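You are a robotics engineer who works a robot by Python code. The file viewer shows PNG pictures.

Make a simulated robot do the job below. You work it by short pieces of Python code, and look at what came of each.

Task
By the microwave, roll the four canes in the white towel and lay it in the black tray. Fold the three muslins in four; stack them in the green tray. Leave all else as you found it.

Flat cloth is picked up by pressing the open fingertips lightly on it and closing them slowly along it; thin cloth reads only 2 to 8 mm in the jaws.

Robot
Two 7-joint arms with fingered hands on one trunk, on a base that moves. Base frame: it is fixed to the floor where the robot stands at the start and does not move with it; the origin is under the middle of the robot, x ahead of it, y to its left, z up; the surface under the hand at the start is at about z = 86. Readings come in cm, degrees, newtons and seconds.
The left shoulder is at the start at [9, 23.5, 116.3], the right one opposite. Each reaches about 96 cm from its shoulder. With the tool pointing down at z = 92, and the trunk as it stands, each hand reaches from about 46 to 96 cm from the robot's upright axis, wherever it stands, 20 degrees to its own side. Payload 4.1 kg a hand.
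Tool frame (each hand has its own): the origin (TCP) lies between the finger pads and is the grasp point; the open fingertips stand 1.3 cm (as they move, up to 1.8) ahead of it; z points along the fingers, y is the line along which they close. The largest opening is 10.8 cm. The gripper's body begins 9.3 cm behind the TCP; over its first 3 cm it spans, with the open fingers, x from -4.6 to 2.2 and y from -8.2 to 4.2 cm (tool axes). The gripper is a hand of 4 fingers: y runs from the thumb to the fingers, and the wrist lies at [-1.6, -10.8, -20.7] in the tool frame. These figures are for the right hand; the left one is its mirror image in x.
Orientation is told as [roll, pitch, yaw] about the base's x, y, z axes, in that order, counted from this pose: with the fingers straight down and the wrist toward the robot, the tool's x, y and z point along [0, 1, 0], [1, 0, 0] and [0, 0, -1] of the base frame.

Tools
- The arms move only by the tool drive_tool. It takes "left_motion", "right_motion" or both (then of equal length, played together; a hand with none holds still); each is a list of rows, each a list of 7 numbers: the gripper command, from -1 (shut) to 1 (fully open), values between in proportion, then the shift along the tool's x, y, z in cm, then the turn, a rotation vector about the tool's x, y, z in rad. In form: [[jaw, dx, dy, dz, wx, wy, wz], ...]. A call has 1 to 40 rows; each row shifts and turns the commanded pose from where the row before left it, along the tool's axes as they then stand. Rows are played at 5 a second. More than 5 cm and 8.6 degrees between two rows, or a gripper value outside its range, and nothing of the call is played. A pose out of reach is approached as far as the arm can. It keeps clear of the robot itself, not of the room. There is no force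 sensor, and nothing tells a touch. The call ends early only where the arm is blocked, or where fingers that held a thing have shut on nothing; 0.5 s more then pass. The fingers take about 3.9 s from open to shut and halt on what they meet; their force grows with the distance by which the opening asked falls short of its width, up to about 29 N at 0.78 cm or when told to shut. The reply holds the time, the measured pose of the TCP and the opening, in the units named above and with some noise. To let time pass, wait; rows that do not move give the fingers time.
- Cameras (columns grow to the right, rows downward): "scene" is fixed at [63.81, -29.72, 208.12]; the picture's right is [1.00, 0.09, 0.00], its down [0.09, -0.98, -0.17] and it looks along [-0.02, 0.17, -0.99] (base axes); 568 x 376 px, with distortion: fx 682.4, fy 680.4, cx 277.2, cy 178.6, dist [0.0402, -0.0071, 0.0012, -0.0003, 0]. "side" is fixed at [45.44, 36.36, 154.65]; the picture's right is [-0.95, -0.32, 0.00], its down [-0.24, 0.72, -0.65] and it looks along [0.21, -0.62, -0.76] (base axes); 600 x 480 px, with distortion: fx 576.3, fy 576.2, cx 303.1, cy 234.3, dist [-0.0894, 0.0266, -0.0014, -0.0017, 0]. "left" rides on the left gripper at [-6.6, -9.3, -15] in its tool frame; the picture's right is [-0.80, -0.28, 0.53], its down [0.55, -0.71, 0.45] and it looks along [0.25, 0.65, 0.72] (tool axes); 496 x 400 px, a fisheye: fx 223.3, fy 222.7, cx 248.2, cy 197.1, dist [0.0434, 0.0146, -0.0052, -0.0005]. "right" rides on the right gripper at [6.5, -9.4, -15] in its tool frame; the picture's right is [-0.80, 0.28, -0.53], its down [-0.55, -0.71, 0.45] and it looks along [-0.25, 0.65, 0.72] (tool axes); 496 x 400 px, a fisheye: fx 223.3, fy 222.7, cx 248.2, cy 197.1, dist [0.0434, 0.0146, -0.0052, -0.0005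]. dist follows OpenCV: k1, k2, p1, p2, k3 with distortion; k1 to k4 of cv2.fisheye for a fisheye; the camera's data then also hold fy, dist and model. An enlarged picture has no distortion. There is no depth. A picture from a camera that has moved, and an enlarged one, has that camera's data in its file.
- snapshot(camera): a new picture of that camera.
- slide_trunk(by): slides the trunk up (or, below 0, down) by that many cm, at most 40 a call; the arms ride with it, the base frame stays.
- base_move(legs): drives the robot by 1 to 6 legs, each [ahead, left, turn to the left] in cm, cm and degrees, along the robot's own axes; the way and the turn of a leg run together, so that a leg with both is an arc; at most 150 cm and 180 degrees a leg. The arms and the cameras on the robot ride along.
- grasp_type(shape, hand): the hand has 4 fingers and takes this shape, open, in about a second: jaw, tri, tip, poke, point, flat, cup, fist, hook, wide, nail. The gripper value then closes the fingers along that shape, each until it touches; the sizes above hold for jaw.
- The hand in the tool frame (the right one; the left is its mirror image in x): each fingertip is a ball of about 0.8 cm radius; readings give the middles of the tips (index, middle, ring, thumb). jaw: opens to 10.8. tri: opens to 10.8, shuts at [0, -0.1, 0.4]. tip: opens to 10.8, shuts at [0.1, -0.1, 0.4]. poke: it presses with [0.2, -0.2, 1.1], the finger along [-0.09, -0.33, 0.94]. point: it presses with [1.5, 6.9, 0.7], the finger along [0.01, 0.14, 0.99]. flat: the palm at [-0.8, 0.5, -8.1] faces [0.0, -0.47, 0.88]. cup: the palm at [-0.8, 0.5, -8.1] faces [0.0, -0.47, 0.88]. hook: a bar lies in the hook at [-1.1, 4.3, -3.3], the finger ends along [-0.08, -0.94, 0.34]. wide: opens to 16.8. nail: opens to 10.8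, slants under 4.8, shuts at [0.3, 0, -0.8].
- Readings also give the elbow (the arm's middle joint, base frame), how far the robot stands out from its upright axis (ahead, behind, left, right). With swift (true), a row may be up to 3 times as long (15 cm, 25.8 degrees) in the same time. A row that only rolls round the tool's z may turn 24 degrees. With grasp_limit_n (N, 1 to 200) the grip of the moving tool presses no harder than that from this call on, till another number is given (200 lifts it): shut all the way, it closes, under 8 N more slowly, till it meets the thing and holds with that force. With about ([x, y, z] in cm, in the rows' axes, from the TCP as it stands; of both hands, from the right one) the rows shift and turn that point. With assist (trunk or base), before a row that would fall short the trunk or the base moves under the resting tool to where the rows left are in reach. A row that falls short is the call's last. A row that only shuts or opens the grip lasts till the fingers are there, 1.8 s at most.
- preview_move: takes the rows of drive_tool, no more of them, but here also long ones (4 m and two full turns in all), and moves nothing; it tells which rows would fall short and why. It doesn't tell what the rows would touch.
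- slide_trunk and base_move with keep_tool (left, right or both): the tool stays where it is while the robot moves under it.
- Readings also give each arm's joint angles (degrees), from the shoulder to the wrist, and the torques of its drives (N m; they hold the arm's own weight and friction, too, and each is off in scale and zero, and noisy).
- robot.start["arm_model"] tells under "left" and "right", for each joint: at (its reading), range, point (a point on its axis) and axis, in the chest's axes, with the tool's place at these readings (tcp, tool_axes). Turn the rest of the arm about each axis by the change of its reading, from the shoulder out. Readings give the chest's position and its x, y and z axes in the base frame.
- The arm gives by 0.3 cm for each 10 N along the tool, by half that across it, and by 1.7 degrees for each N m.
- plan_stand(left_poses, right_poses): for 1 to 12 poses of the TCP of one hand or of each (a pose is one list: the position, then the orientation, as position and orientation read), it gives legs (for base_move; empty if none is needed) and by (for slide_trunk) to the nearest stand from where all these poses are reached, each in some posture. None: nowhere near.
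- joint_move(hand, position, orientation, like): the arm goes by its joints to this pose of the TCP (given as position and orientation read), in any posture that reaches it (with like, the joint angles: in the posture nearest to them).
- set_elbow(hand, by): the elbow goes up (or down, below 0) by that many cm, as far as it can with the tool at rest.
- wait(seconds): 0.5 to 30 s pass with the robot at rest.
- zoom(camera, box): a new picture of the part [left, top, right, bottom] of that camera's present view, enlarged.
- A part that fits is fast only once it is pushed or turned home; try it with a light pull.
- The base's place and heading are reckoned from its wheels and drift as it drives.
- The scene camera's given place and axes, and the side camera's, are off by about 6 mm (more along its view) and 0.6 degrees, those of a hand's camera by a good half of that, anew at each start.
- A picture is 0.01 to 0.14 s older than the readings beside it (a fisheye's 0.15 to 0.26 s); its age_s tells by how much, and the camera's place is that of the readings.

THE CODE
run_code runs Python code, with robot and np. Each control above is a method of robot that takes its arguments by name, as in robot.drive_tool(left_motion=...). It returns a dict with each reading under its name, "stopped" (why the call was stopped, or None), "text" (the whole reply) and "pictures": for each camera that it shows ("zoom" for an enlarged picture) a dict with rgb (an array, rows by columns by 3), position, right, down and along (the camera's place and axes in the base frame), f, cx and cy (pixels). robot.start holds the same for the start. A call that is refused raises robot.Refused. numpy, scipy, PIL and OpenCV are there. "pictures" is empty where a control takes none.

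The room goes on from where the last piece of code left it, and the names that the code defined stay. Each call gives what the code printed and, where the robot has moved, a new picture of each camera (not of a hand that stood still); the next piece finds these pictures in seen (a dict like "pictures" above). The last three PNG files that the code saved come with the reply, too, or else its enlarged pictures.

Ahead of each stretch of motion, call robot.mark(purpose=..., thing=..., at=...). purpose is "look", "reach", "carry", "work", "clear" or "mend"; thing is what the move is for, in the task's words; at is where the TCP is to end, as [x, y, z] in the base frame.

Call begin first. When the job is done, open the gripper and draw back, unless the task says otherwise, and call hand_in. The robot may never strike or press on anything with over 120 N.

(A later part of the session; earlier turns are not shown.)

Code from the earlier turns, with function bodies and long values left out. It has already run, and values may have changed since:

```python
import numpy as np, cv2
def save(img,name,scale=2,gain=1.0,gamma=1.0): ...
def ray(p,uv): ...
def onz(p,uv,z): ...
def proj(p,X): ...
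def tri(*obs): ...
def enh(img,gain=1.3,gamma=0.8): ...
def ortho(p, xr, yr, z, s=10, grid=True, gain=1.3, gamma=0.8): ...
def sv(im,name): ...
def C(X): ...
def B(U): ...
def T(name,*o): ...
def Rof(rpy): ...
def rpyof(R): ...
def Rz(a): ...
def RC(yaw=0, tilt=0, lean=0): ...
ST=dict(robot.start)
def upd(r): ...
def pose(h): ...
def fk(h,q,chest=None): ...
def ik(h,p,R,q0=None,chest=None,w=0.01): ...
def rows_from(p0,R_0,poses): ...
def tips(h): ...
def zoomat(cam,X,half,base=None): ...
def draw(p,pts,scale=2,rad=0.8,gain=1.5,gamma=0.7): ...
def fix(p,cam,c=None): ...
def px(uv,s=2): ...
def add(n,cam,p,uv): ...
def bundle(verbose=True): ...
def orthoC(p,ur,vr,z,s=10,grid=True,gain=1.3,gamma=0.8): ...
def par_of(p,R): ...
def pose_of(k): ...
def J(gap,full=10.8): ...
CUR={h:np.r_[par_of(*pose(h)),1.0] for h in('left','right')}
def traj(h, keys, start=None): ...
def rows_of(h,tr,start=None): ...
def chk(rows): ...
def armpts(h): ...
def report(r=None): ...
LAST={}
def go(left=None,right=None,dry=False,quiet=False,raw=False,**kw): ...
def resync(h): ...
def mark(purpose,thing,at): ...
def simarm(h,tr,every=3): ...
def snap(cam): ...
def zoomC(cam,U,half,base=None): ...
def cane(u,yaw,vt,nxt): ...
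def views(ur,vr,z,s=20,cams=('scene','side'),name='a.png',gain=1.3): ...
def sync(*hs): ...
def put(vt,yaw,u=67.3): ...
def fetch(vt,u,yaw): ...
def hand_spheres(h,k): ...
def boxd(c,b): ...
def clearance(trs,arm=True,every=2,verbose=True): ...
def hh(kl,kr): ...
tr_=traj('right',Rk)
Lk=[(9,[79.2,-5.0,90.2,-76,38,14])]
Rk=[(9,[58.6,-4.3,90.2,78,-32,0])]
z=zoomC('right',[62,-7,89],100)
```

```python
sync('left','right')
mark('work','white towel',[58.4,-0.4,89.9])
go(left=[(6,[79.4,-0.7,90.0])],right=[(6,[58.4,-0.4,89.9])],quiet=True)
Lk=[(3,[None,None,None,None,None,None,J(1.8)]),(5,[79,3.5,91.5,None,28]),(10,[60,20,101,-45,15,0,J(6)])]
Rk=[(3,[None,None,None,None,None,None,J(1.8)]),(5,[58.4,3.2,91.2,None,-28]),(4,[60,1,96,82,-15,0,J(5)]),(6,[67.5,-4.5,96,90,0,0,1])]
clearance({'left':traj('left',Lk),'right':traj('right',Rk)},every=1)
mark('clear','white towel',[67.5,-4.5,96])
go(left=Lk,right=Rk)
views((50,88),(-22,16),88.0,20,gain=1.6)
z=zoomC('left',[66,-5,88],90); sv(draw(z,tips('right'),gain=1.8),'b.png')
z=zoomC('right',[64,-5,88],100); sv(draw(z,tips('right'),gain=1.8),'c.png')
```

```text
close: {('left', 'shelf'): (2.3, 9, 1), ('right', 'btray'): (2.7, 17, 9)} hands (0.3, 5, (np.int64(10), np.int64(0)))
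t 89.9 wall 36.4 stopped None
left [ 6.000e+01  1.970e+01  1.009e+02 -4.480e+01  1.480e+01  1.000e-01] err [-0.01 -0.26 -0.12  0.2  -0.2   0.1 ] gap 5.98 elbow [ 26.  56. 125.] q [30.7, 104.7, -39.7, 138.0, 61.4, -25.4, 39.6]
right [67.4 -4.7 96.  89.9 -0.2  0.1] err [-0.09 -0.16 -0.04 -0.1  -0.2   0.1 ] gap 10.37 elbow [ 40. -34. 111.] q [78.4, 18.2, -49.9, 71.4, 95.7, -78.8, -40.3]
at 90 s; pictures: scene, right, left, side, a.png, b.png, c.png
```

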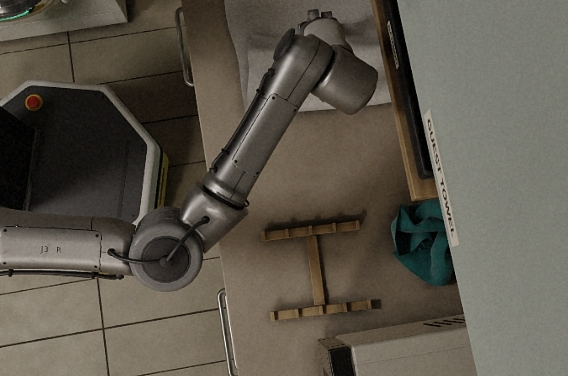

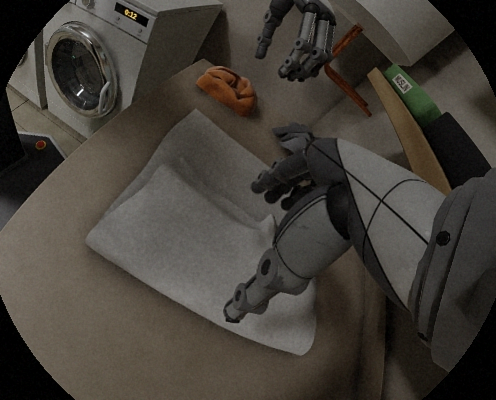

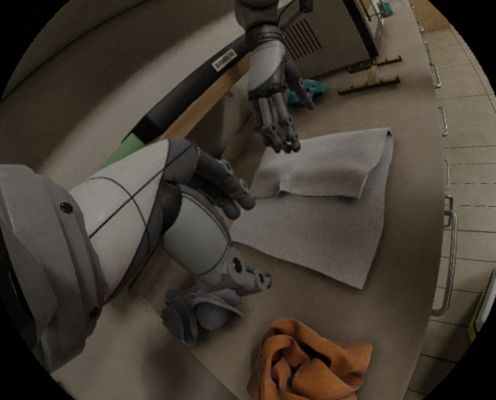

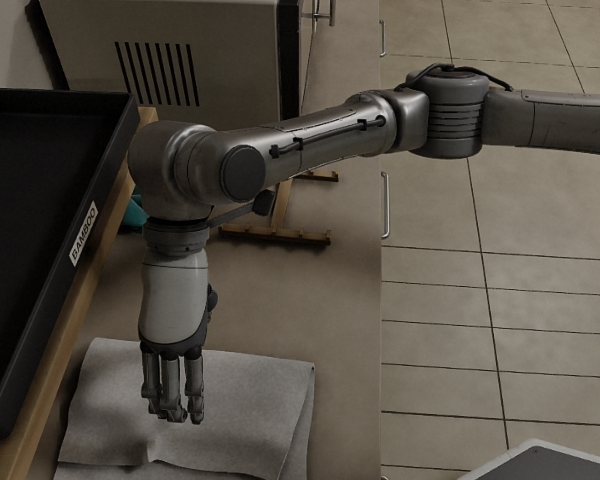

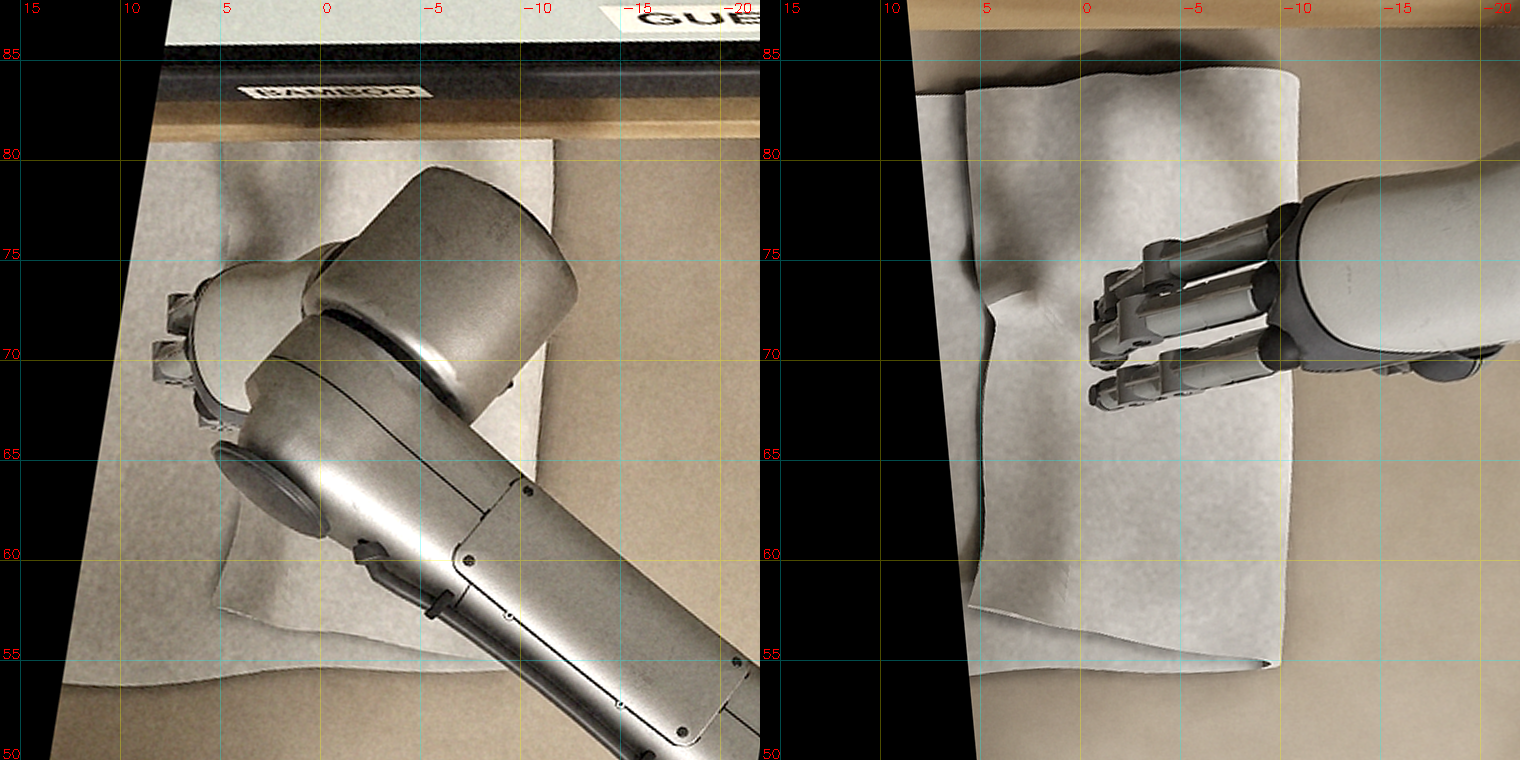

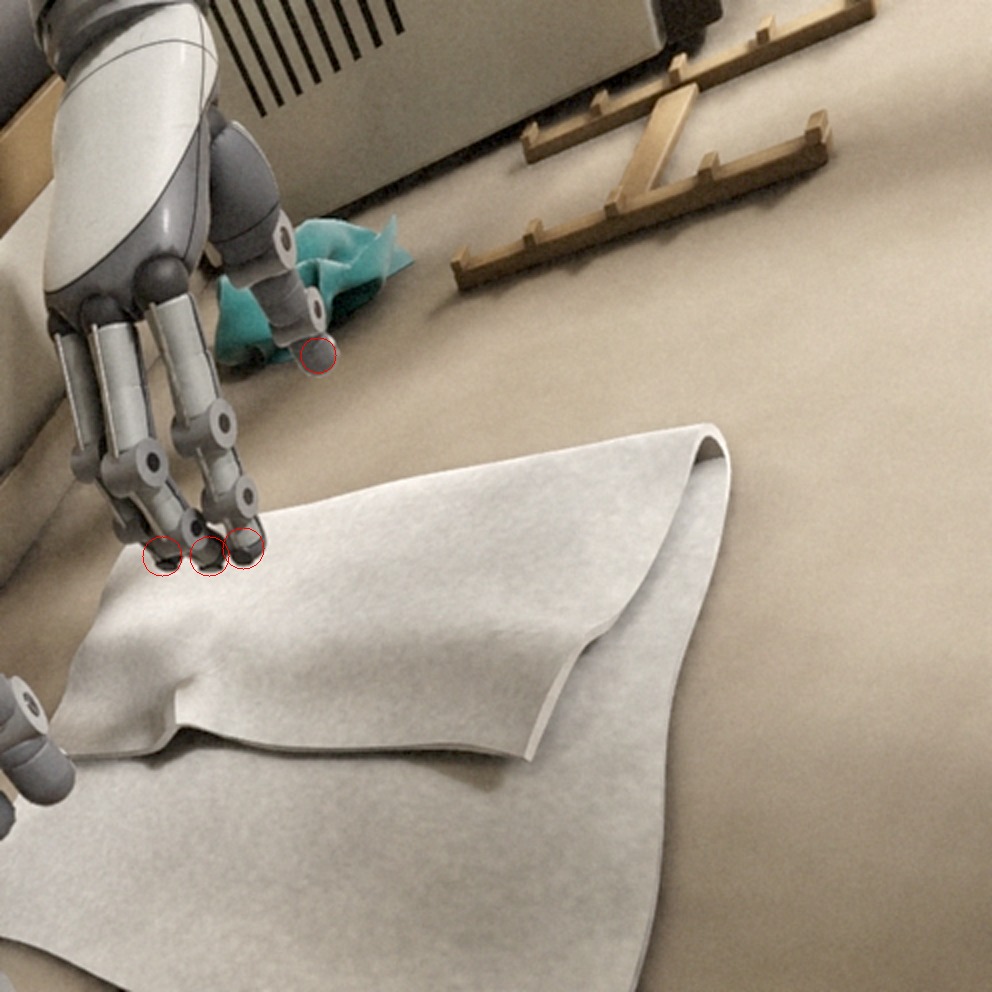

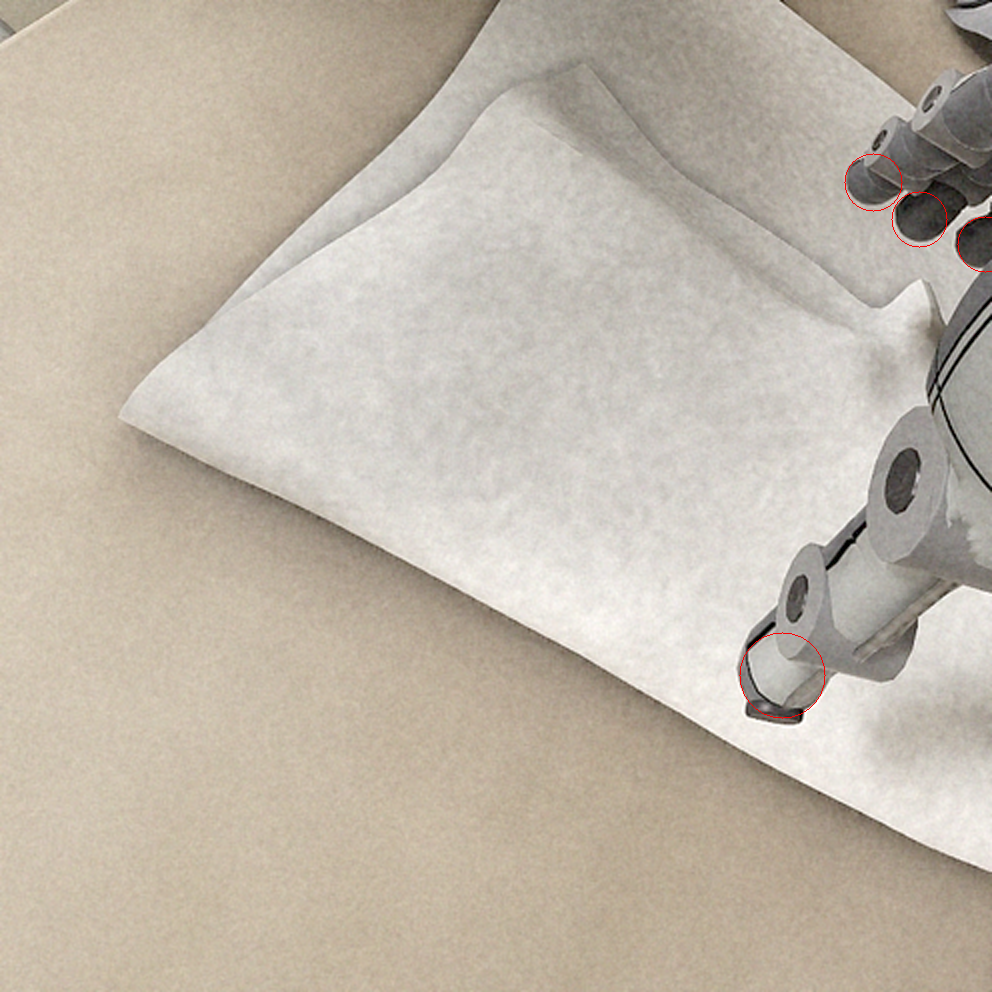

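```python
mark('reach','white towel',[68.3,-4.8,91])
r=upd(robot.grasp_type(shape='wide',hand='right')); print(r['right_fingertips'],r['right_finger_gap'])
sync('right'); CUR['right'][6]=1
W=lambda g:J(g,16.8)
go(right=[(7,[68.3,-4.8,91,88,0,0,W(13)])])
print(ST['right_fingertips'],C(tips('right')))
z=zoomC('left',[66,-5,88],70); sv(draw(z,tips('right'),gain=1.6),'b.png')
```

```text
[[0.85, 9.08, -1.85], [-0.92, 8.9, -1.54], [-2.76, 8.86, -1.85], [-0.99, -8.96, -1.64]] 16.44
t 92.7 wall 2.2 stopped None
left [ 6.000e+01  1.980e+01  1.009e+02 -4.480e+01  1.480e+01  1.000e-01] err [ 0.05 -0.25 -0.14  0.2  -0.2   0.1 ] gap 5.98 elbow [ 26.  56. 125.] q [30.7, 104.5, -39.7, 137.9, 61.5, -25.5, 39.4]
right [68.3 -4.8 91.  88.5  0.   0.2] err [-0.01 -0.03 -0.04  0.5   0.    0.2 ] gap 13.34 elbow [ 40. -33. 108.] q [75.0, 16.3, -51.2, 68.4, 93.0, -75.8, -42.9]
[[0.89, 7.26, -0.23], [-0.99, 7.31, -0.23], [-2.7, 7.38, -0.59], [-0.98, -7.49, -0.52]] [[ 67.59   2.45  91.19]
 [ 69.47   2.45  91.19]
 [ 71.18   2.48  91.54]
 [ 69.07 -12.34  91.48]]
at 93 s; pictures: scene, right, side, b.png
```

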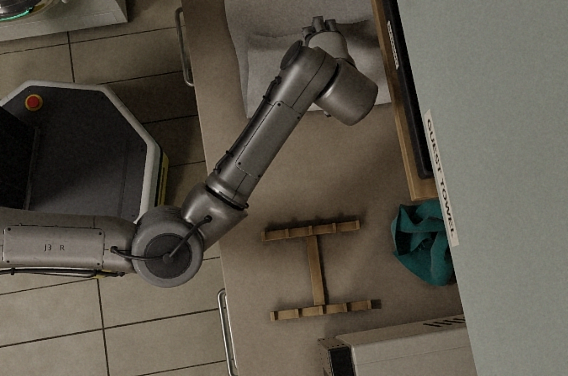

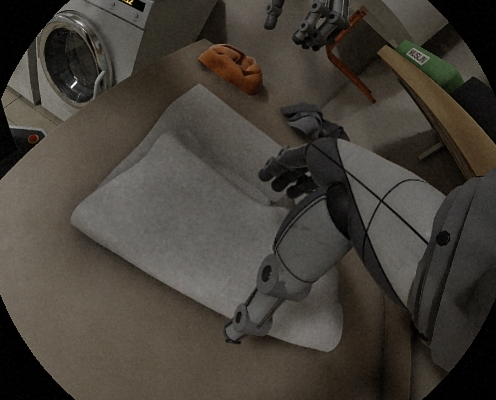

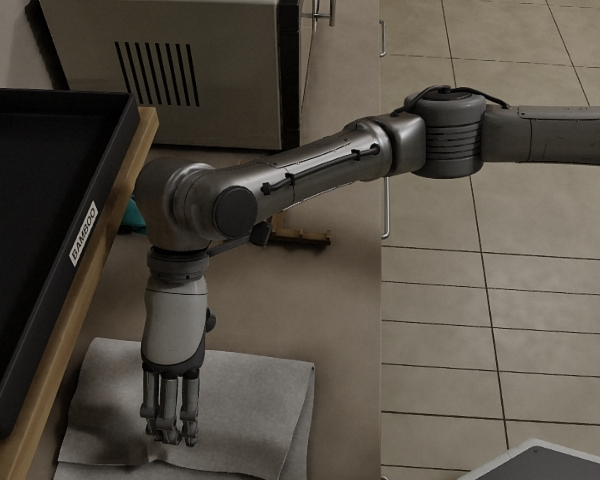

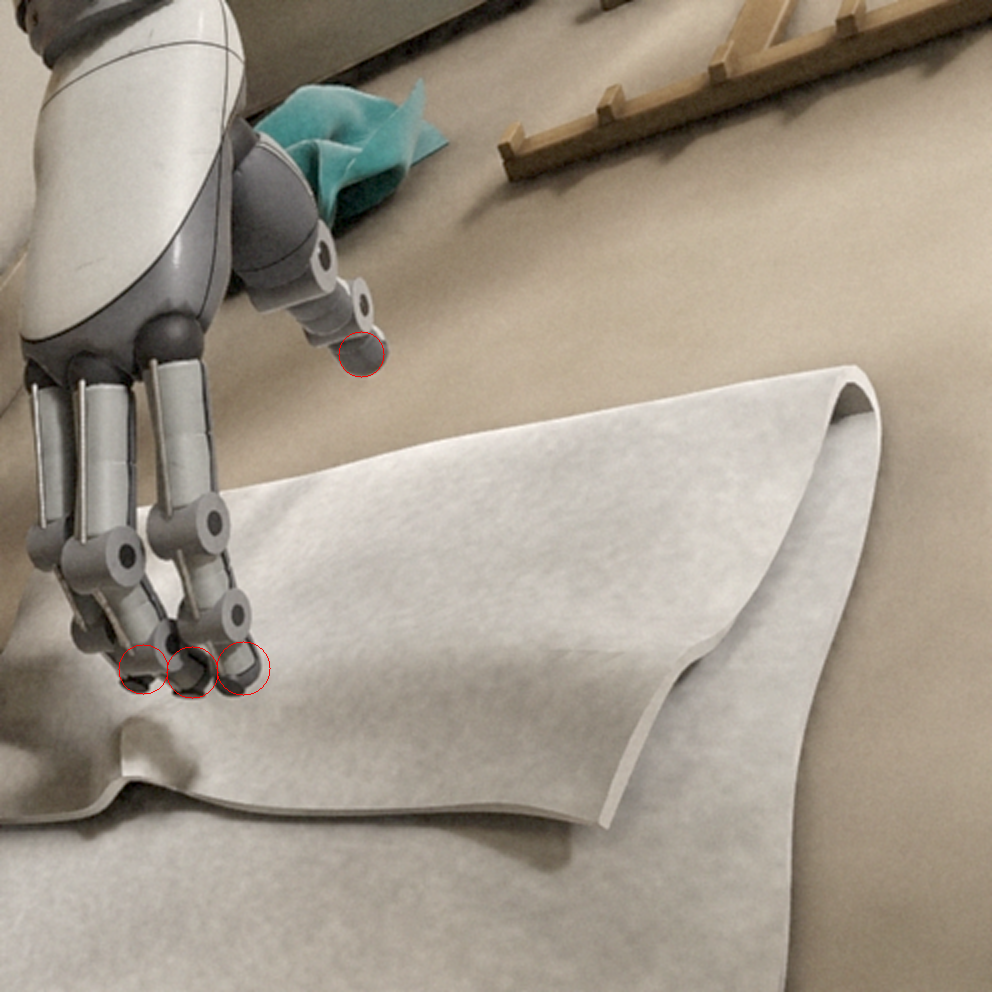

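```python
sync('right')
mark('work','white towel',[68.3,-7.1,87.85])
go(right=[(5,[68.3,-4.75,87.15,88,4,0]),(5,[None,-6.0,87.8,None,None,None,W(10.6)]),(4,[None,-7.1,87.85,None,None,None,W(8.4)])],grasp_limit_n=15)
print(ST['right_fingertips'],C(tips('right')))
def look3(U,hl=75,hr=100,hs=130,g=1.7,pts=None):
    pts=np.vstack([tips('right'),tips('left')]) if pts is None else pts
    z=zoomC('left',U,hl); sv(draw(z,pts,gain=g),'a.png'); LAST['zl']=z
    z=zoomC('right',U,hr); sv(draw(z,pts,gain=g),'b.png'); LAST['zr']=z
    z=zoomC('side',U,hs); sv(draw(z,pts,gain=g),'c.png'); LAST['zs']=z
look3([66,-6,88],hs=170)
```

```text
t 96.0 wall 21.2 stopped None
left [ 6.010e+01  1.980e+01  1.008e+02 -4.480e+01  1.480e+01  1.000e-01] err [ 0.06 -0.24 -0.15  0.2  -0.2   0.1 ] gap 5.98 elbow [ 26.  56. 125.] q [30.9, 104.6, -39.6, 137.9, 61.9, -25.5, 39.3]
right [68.3 -7.  87.8 87.6  4.2 -0.1] err [ 0.    0.09 -0.03 -0.4   0.2  -0.1 ] gap 8.62 elbow [ 39. -35. 106.] q [70.5, 18.7, -50.4, 69.5, 94.4, -72.6, -46.9]
[[0.97, 5.14, 0.45], [-0.96, 5.05, 0.38], [-2.66, 5.0, 0.02], [-0.52, -4.98, 0.29]] [[ 67.55  -1.81  87.75]
 [ 69.48  -1.99  87.81]
 [ 71.17  -2.13  88.17]
 [ 68.62 -11.97  87.17]]
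at 97 s; pictures: scene, right, side, a.png, b.png, c.png
```

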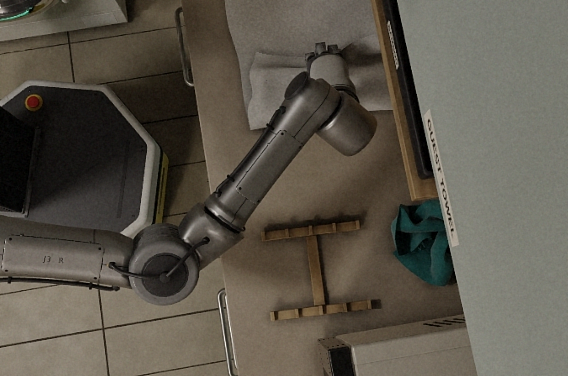

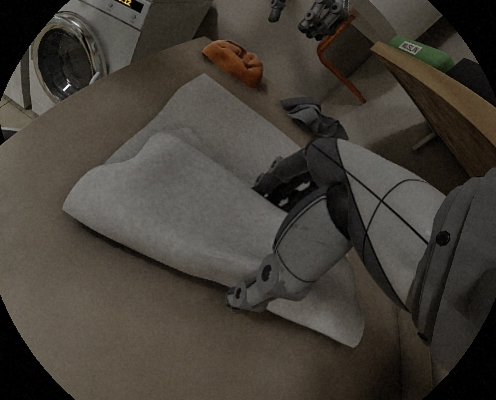

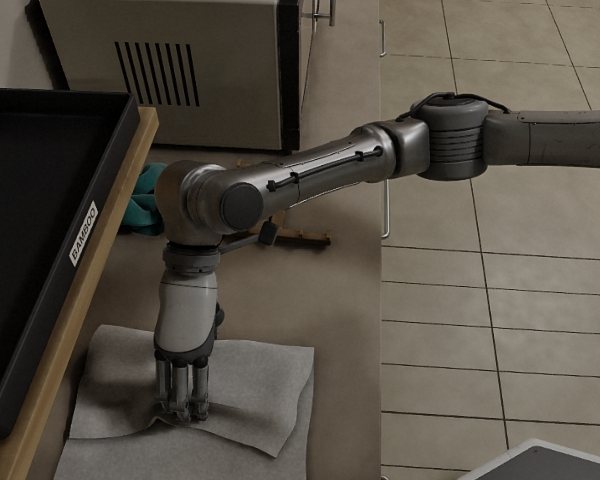

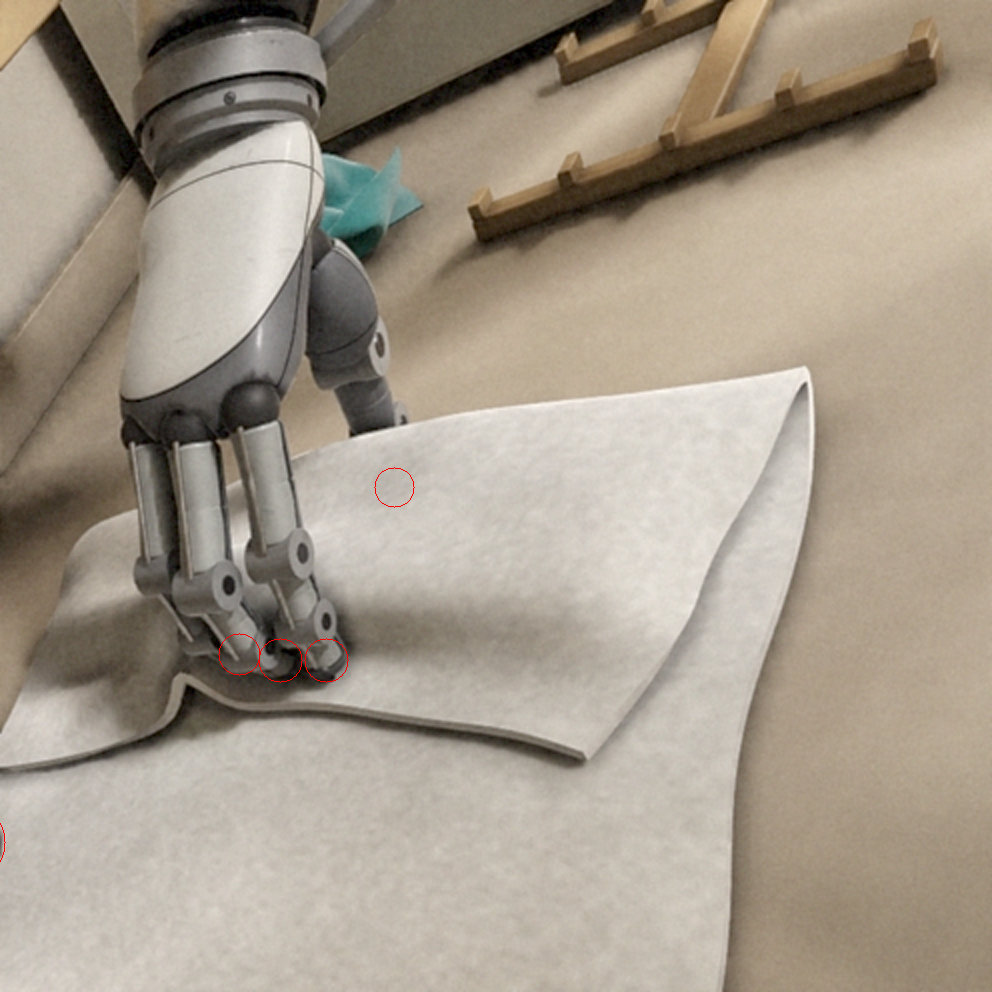

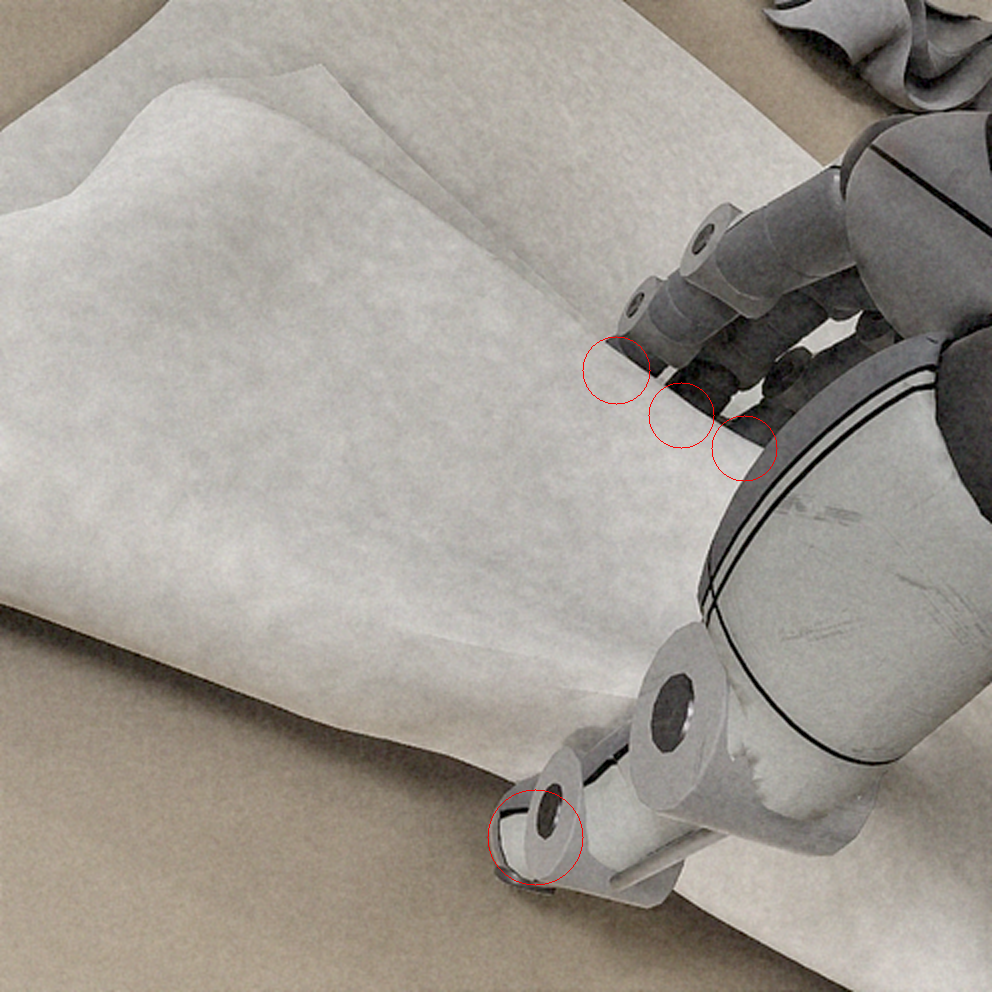

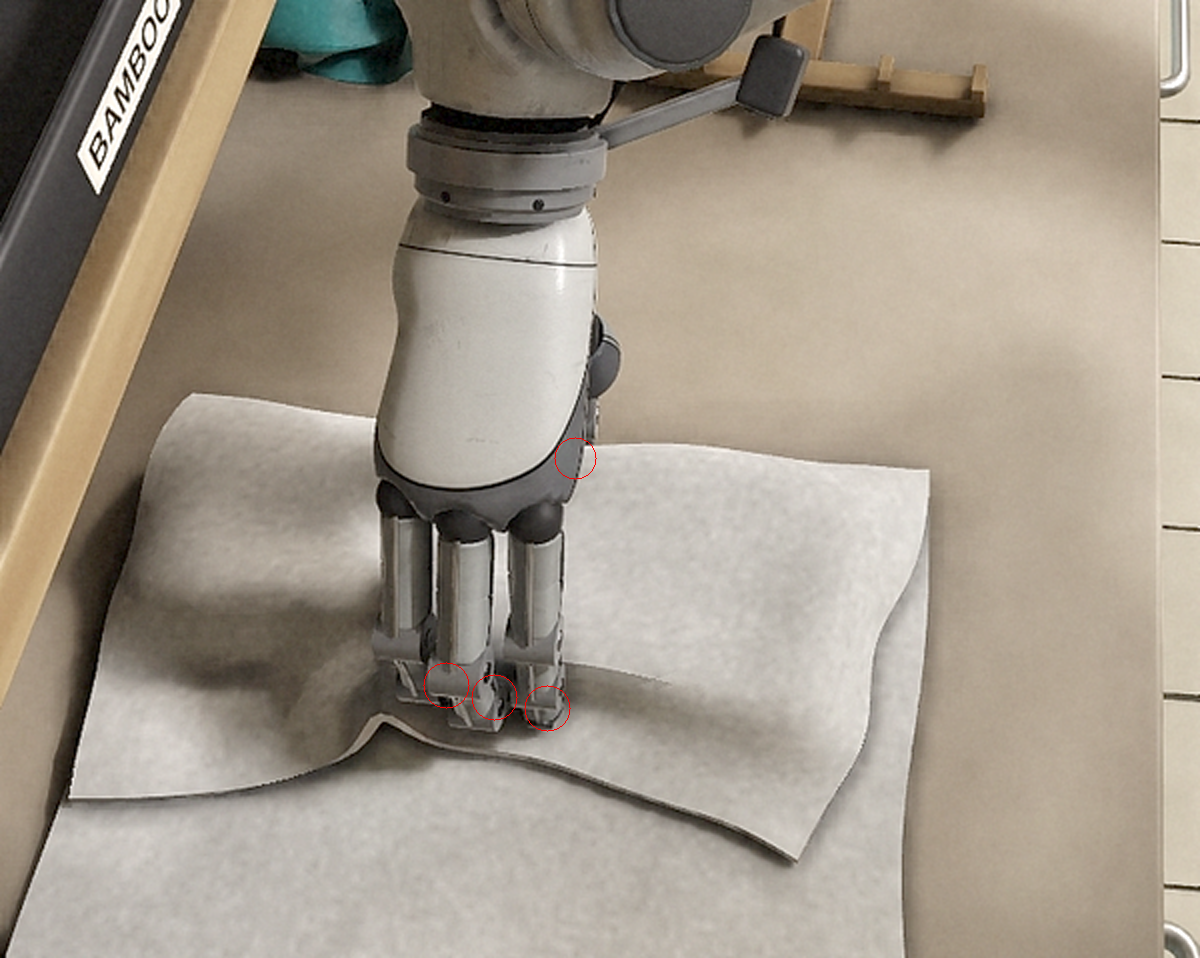

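```python
mark('work','white towel',[68.3,-8.8,87.75])
go(right=[(9,[None,-8.8,87.75,None,None,None,W(4.9)])])
print(ST['right_fingertips'],C(tips('right')))
look3([66,-7,88],hs=170)
```

```text
t 99.0 wall 21.5 stopped None
left [ 6.000e+01  1.980e+01  1.009e+02 -4.480e+01  1.480e+01  1.000e-01] err [ 0.03 -0.23 -0.14  0.2  -0.2   0.1 ] gap 5.98 elbow [ 26.  56. 125.] q [30.9, 104.5, -39.6, 137.9, 61.9, -25.6, 39.2]
right [68.3 -8.7 88.  87.6  4.5 -0.2] err [ 0.02  0.14  0.23 -0.4   0.5  -0.2 ] gap 8.52 elbow [ 38. -36. 105.] q [69.9, 20.2, -49.6, 69.8, 95.1, -73.4, -48.1]
[[0.97, 5.14, 0.45], [-0.95, 4.97, 0.35], [-2.63, 5.14, -0.09], [-0.56, -4.78, 0.29]] [[ 67.57  -3.46  87.93]
 [ 69.48  -3.72  88.02]
 [ 71.16  -3.66  88.48]
 [ 68.69 -13.42  87.32]]
at 99 s; pictures: scene, right, side, a.png, b.png, c.png
```

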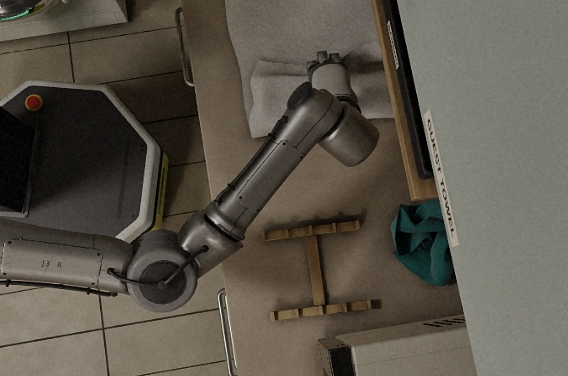

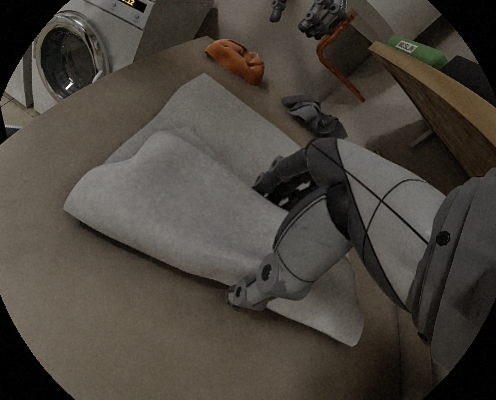

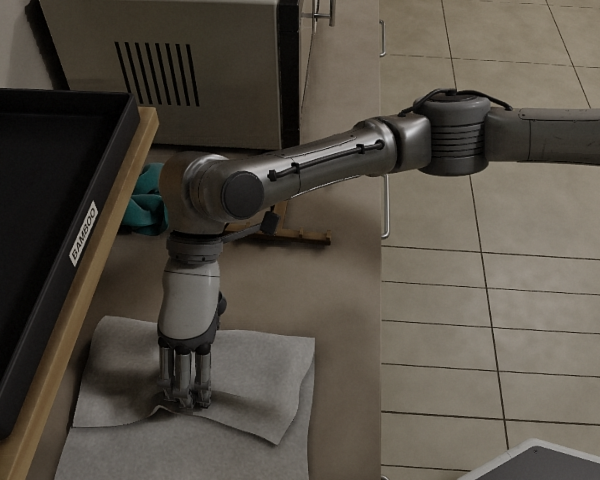

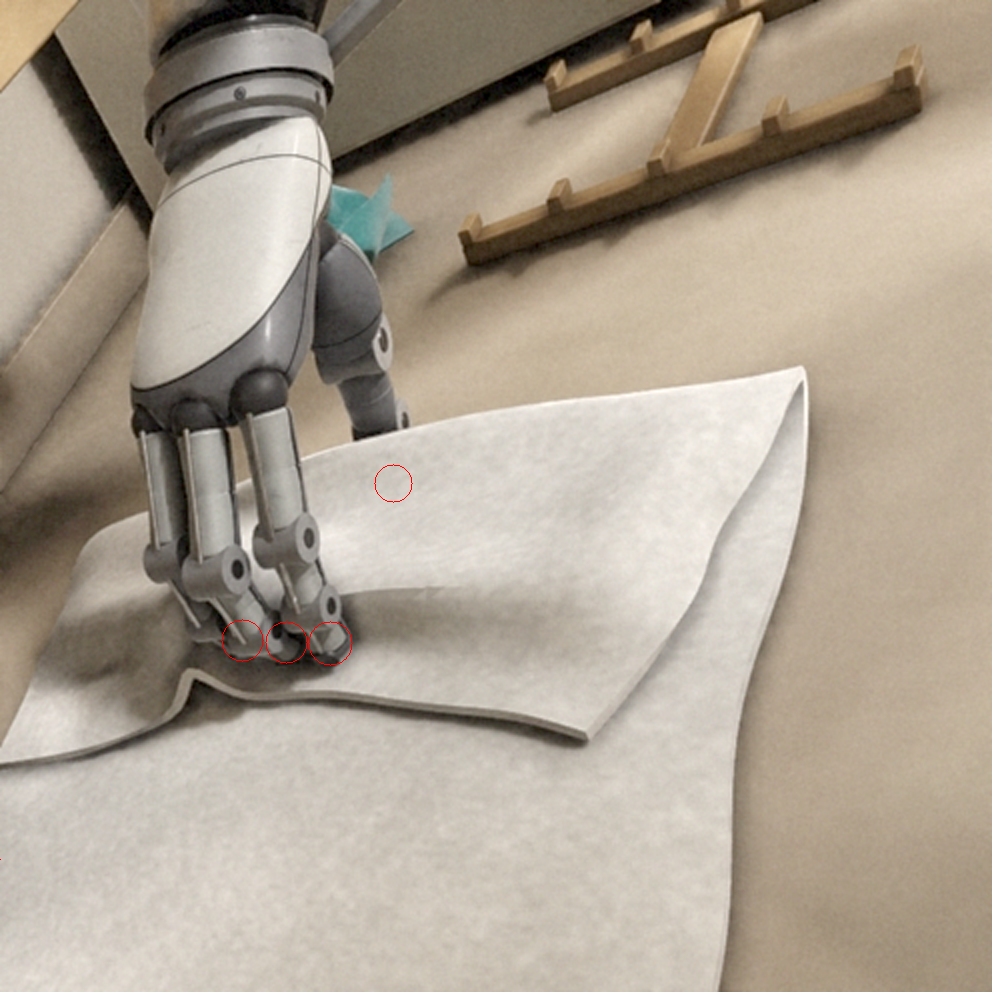

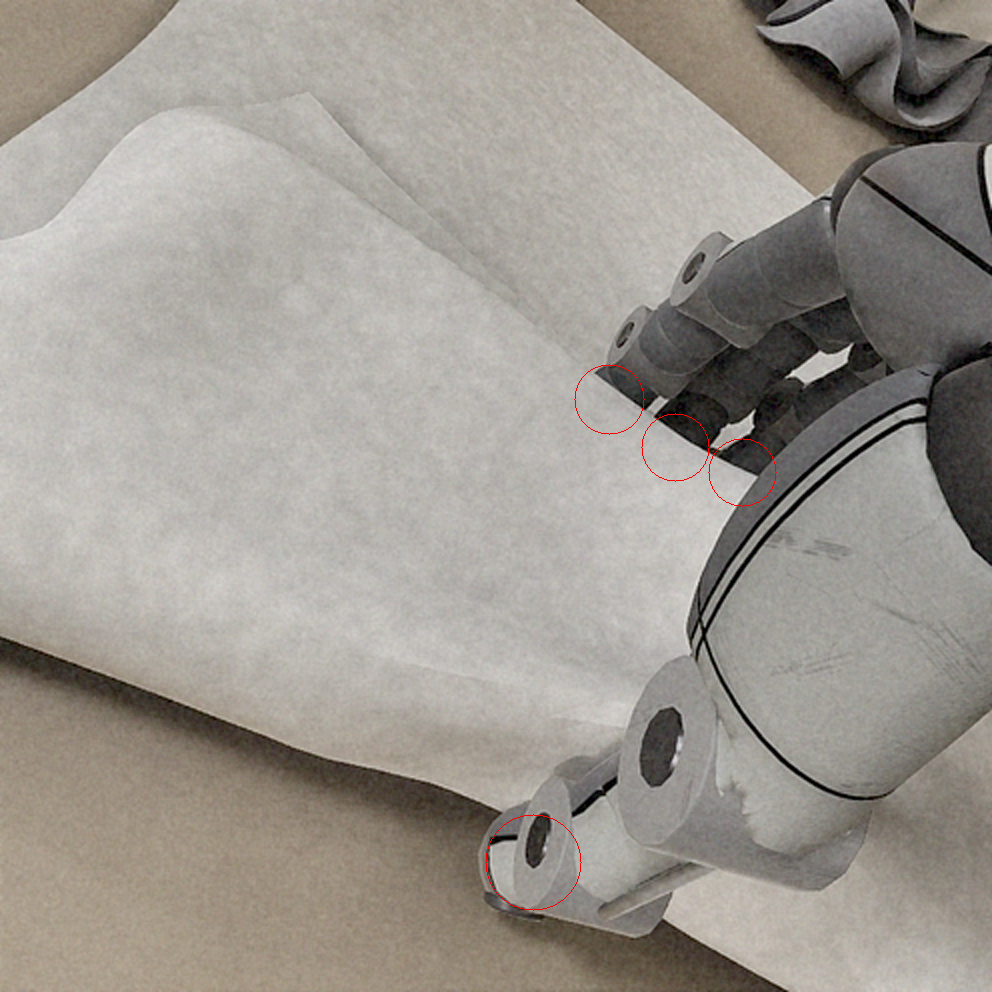

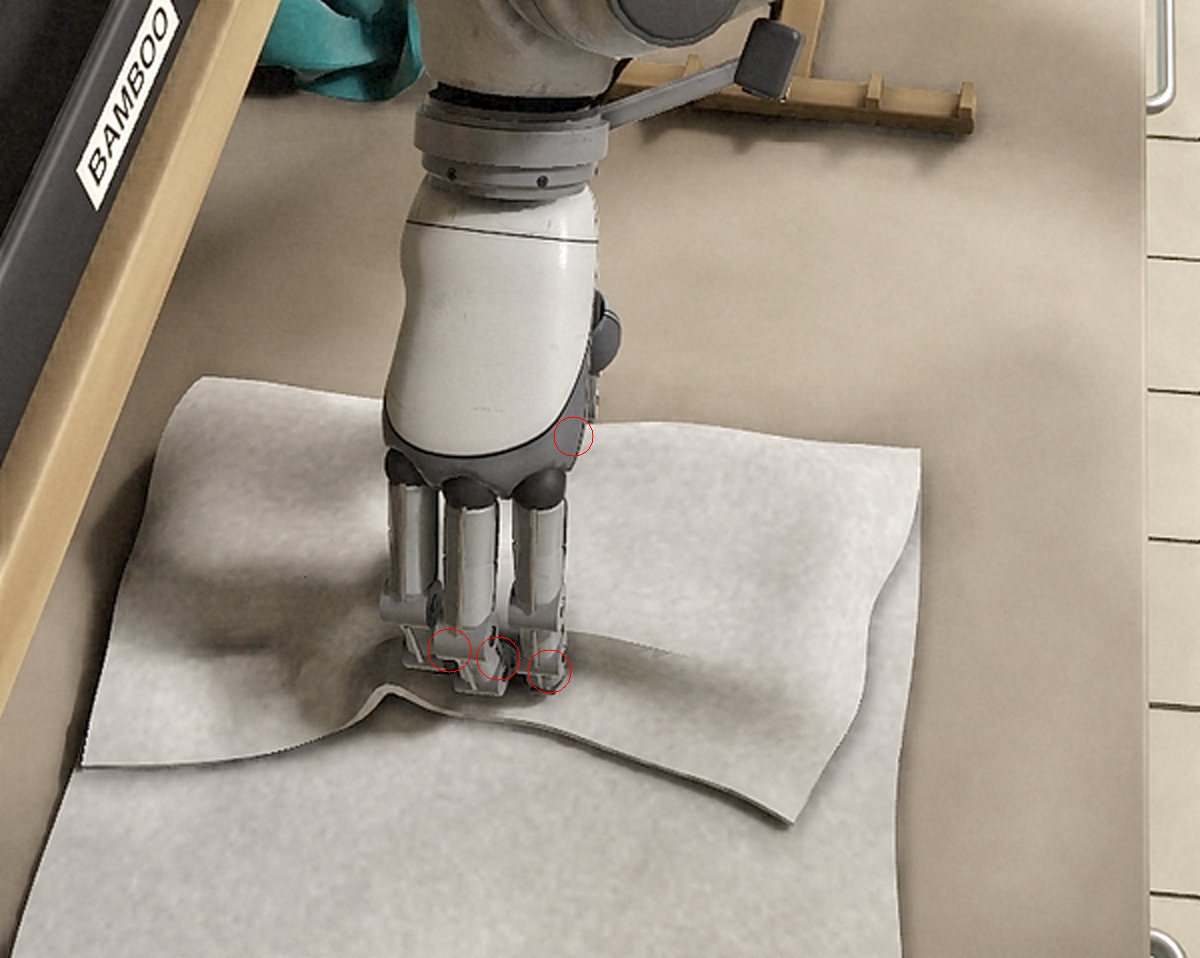

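```python
def FT(F,Tm,u=68.3,yaw=88,sq=0.0,full=16.8):
    # right hand, rolling toward +v: F fingertips (v,z), Tm thumb tip (v,z)
    F=np.array(F,float);Tm=np.array(Tm,float); d=F-Tm; sep=np.linalg.norm(d); t=np.degrees(np.arctan2(d[1],d[0]))
    m=(F+Tm)/2; zax=np.array([np.sin(np.radians(t)),-np.cos(np.radians(t))]); c=m-0.35*zax
    return [u,c[0],c[1],yaw,t+0.6,0,J(sep-1.7-sq,full)]
F0=(-3.65,87.85)
print(FT(F0,(-13.4,87.2)),CUR['right'])
ks=[(3,FT(F0,(-13.0,89.0),sq=0.5)),(3,FT(F0,(-12.2,90.3),sq=0.5)),(3,FT(F0,(-11.2,90.5),sq=0.3)),(3,FT(F0,(-10.2,90.2),sq=0.1))]
CUR['right'][6]=W(8.0)
clearance({'right':traj('right',ks)},every=3)
mark('work','white towel',ks[-1][1])
go(right=ks,grasp_limit_n=4)
print(ST['right_fingertips'],C(tips('right')))
look3([66,-7,88],hs=170)
```

```text
[68.3, np.float64(-8.54828165368332), np.float64(87.87422480524982), 88, np.float64(4.414074834290305), 0, -0.03909016119733455] [68.3        -8.8        87.75       88.          4.          0.
 -0.41666667]
close: {('right', 'shelf'): (1.4, 3, 9), ('right', 'btray'): (1.6, 6, 9)} hands (22.5, 11, (np.int64(4), np.int64(5)))
t 101.9 wall 21.9 stopped None
left [ 6.000e+01  1.970e+01  1.009e+02 -4.480e+01  1.480e+01  1.000e-01] err [ 0.01 -0.26 -0.12  0.2  -0.2   0.1 ] gap 5.98 elbow [ 26.  56. 125.] q [30.9, 104.6, -39.6, 137.9, 61.9, -25.6, 39.2]
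right [ 68.3  -6.9  89.5  87.4 -18.7  -0.2] err [ 0.   -0.08  0.18 -0.6   0.44 -0.2 ] gap 8.09 elbow [ 41. -30. 111.] q [80.7, 13.1, -60.3, 65.0, 86.0, -82.4, -37.1]
[[0.91, 4.52, 0.53], [-1.03, 4.58, 0.43], [-2.62, 4.79, 0.04], [-0.55, -5.02, 0.31]] [[ 67.58  -2.74  87.58]
 [ 69.52  -2.73  87.66]
 [ 71.13  -2.48  87.97]
 [ 68.63 -11.76  90.85]]
at 102 s; pictures: scene, right, side, a.png, b.png, c.png
```

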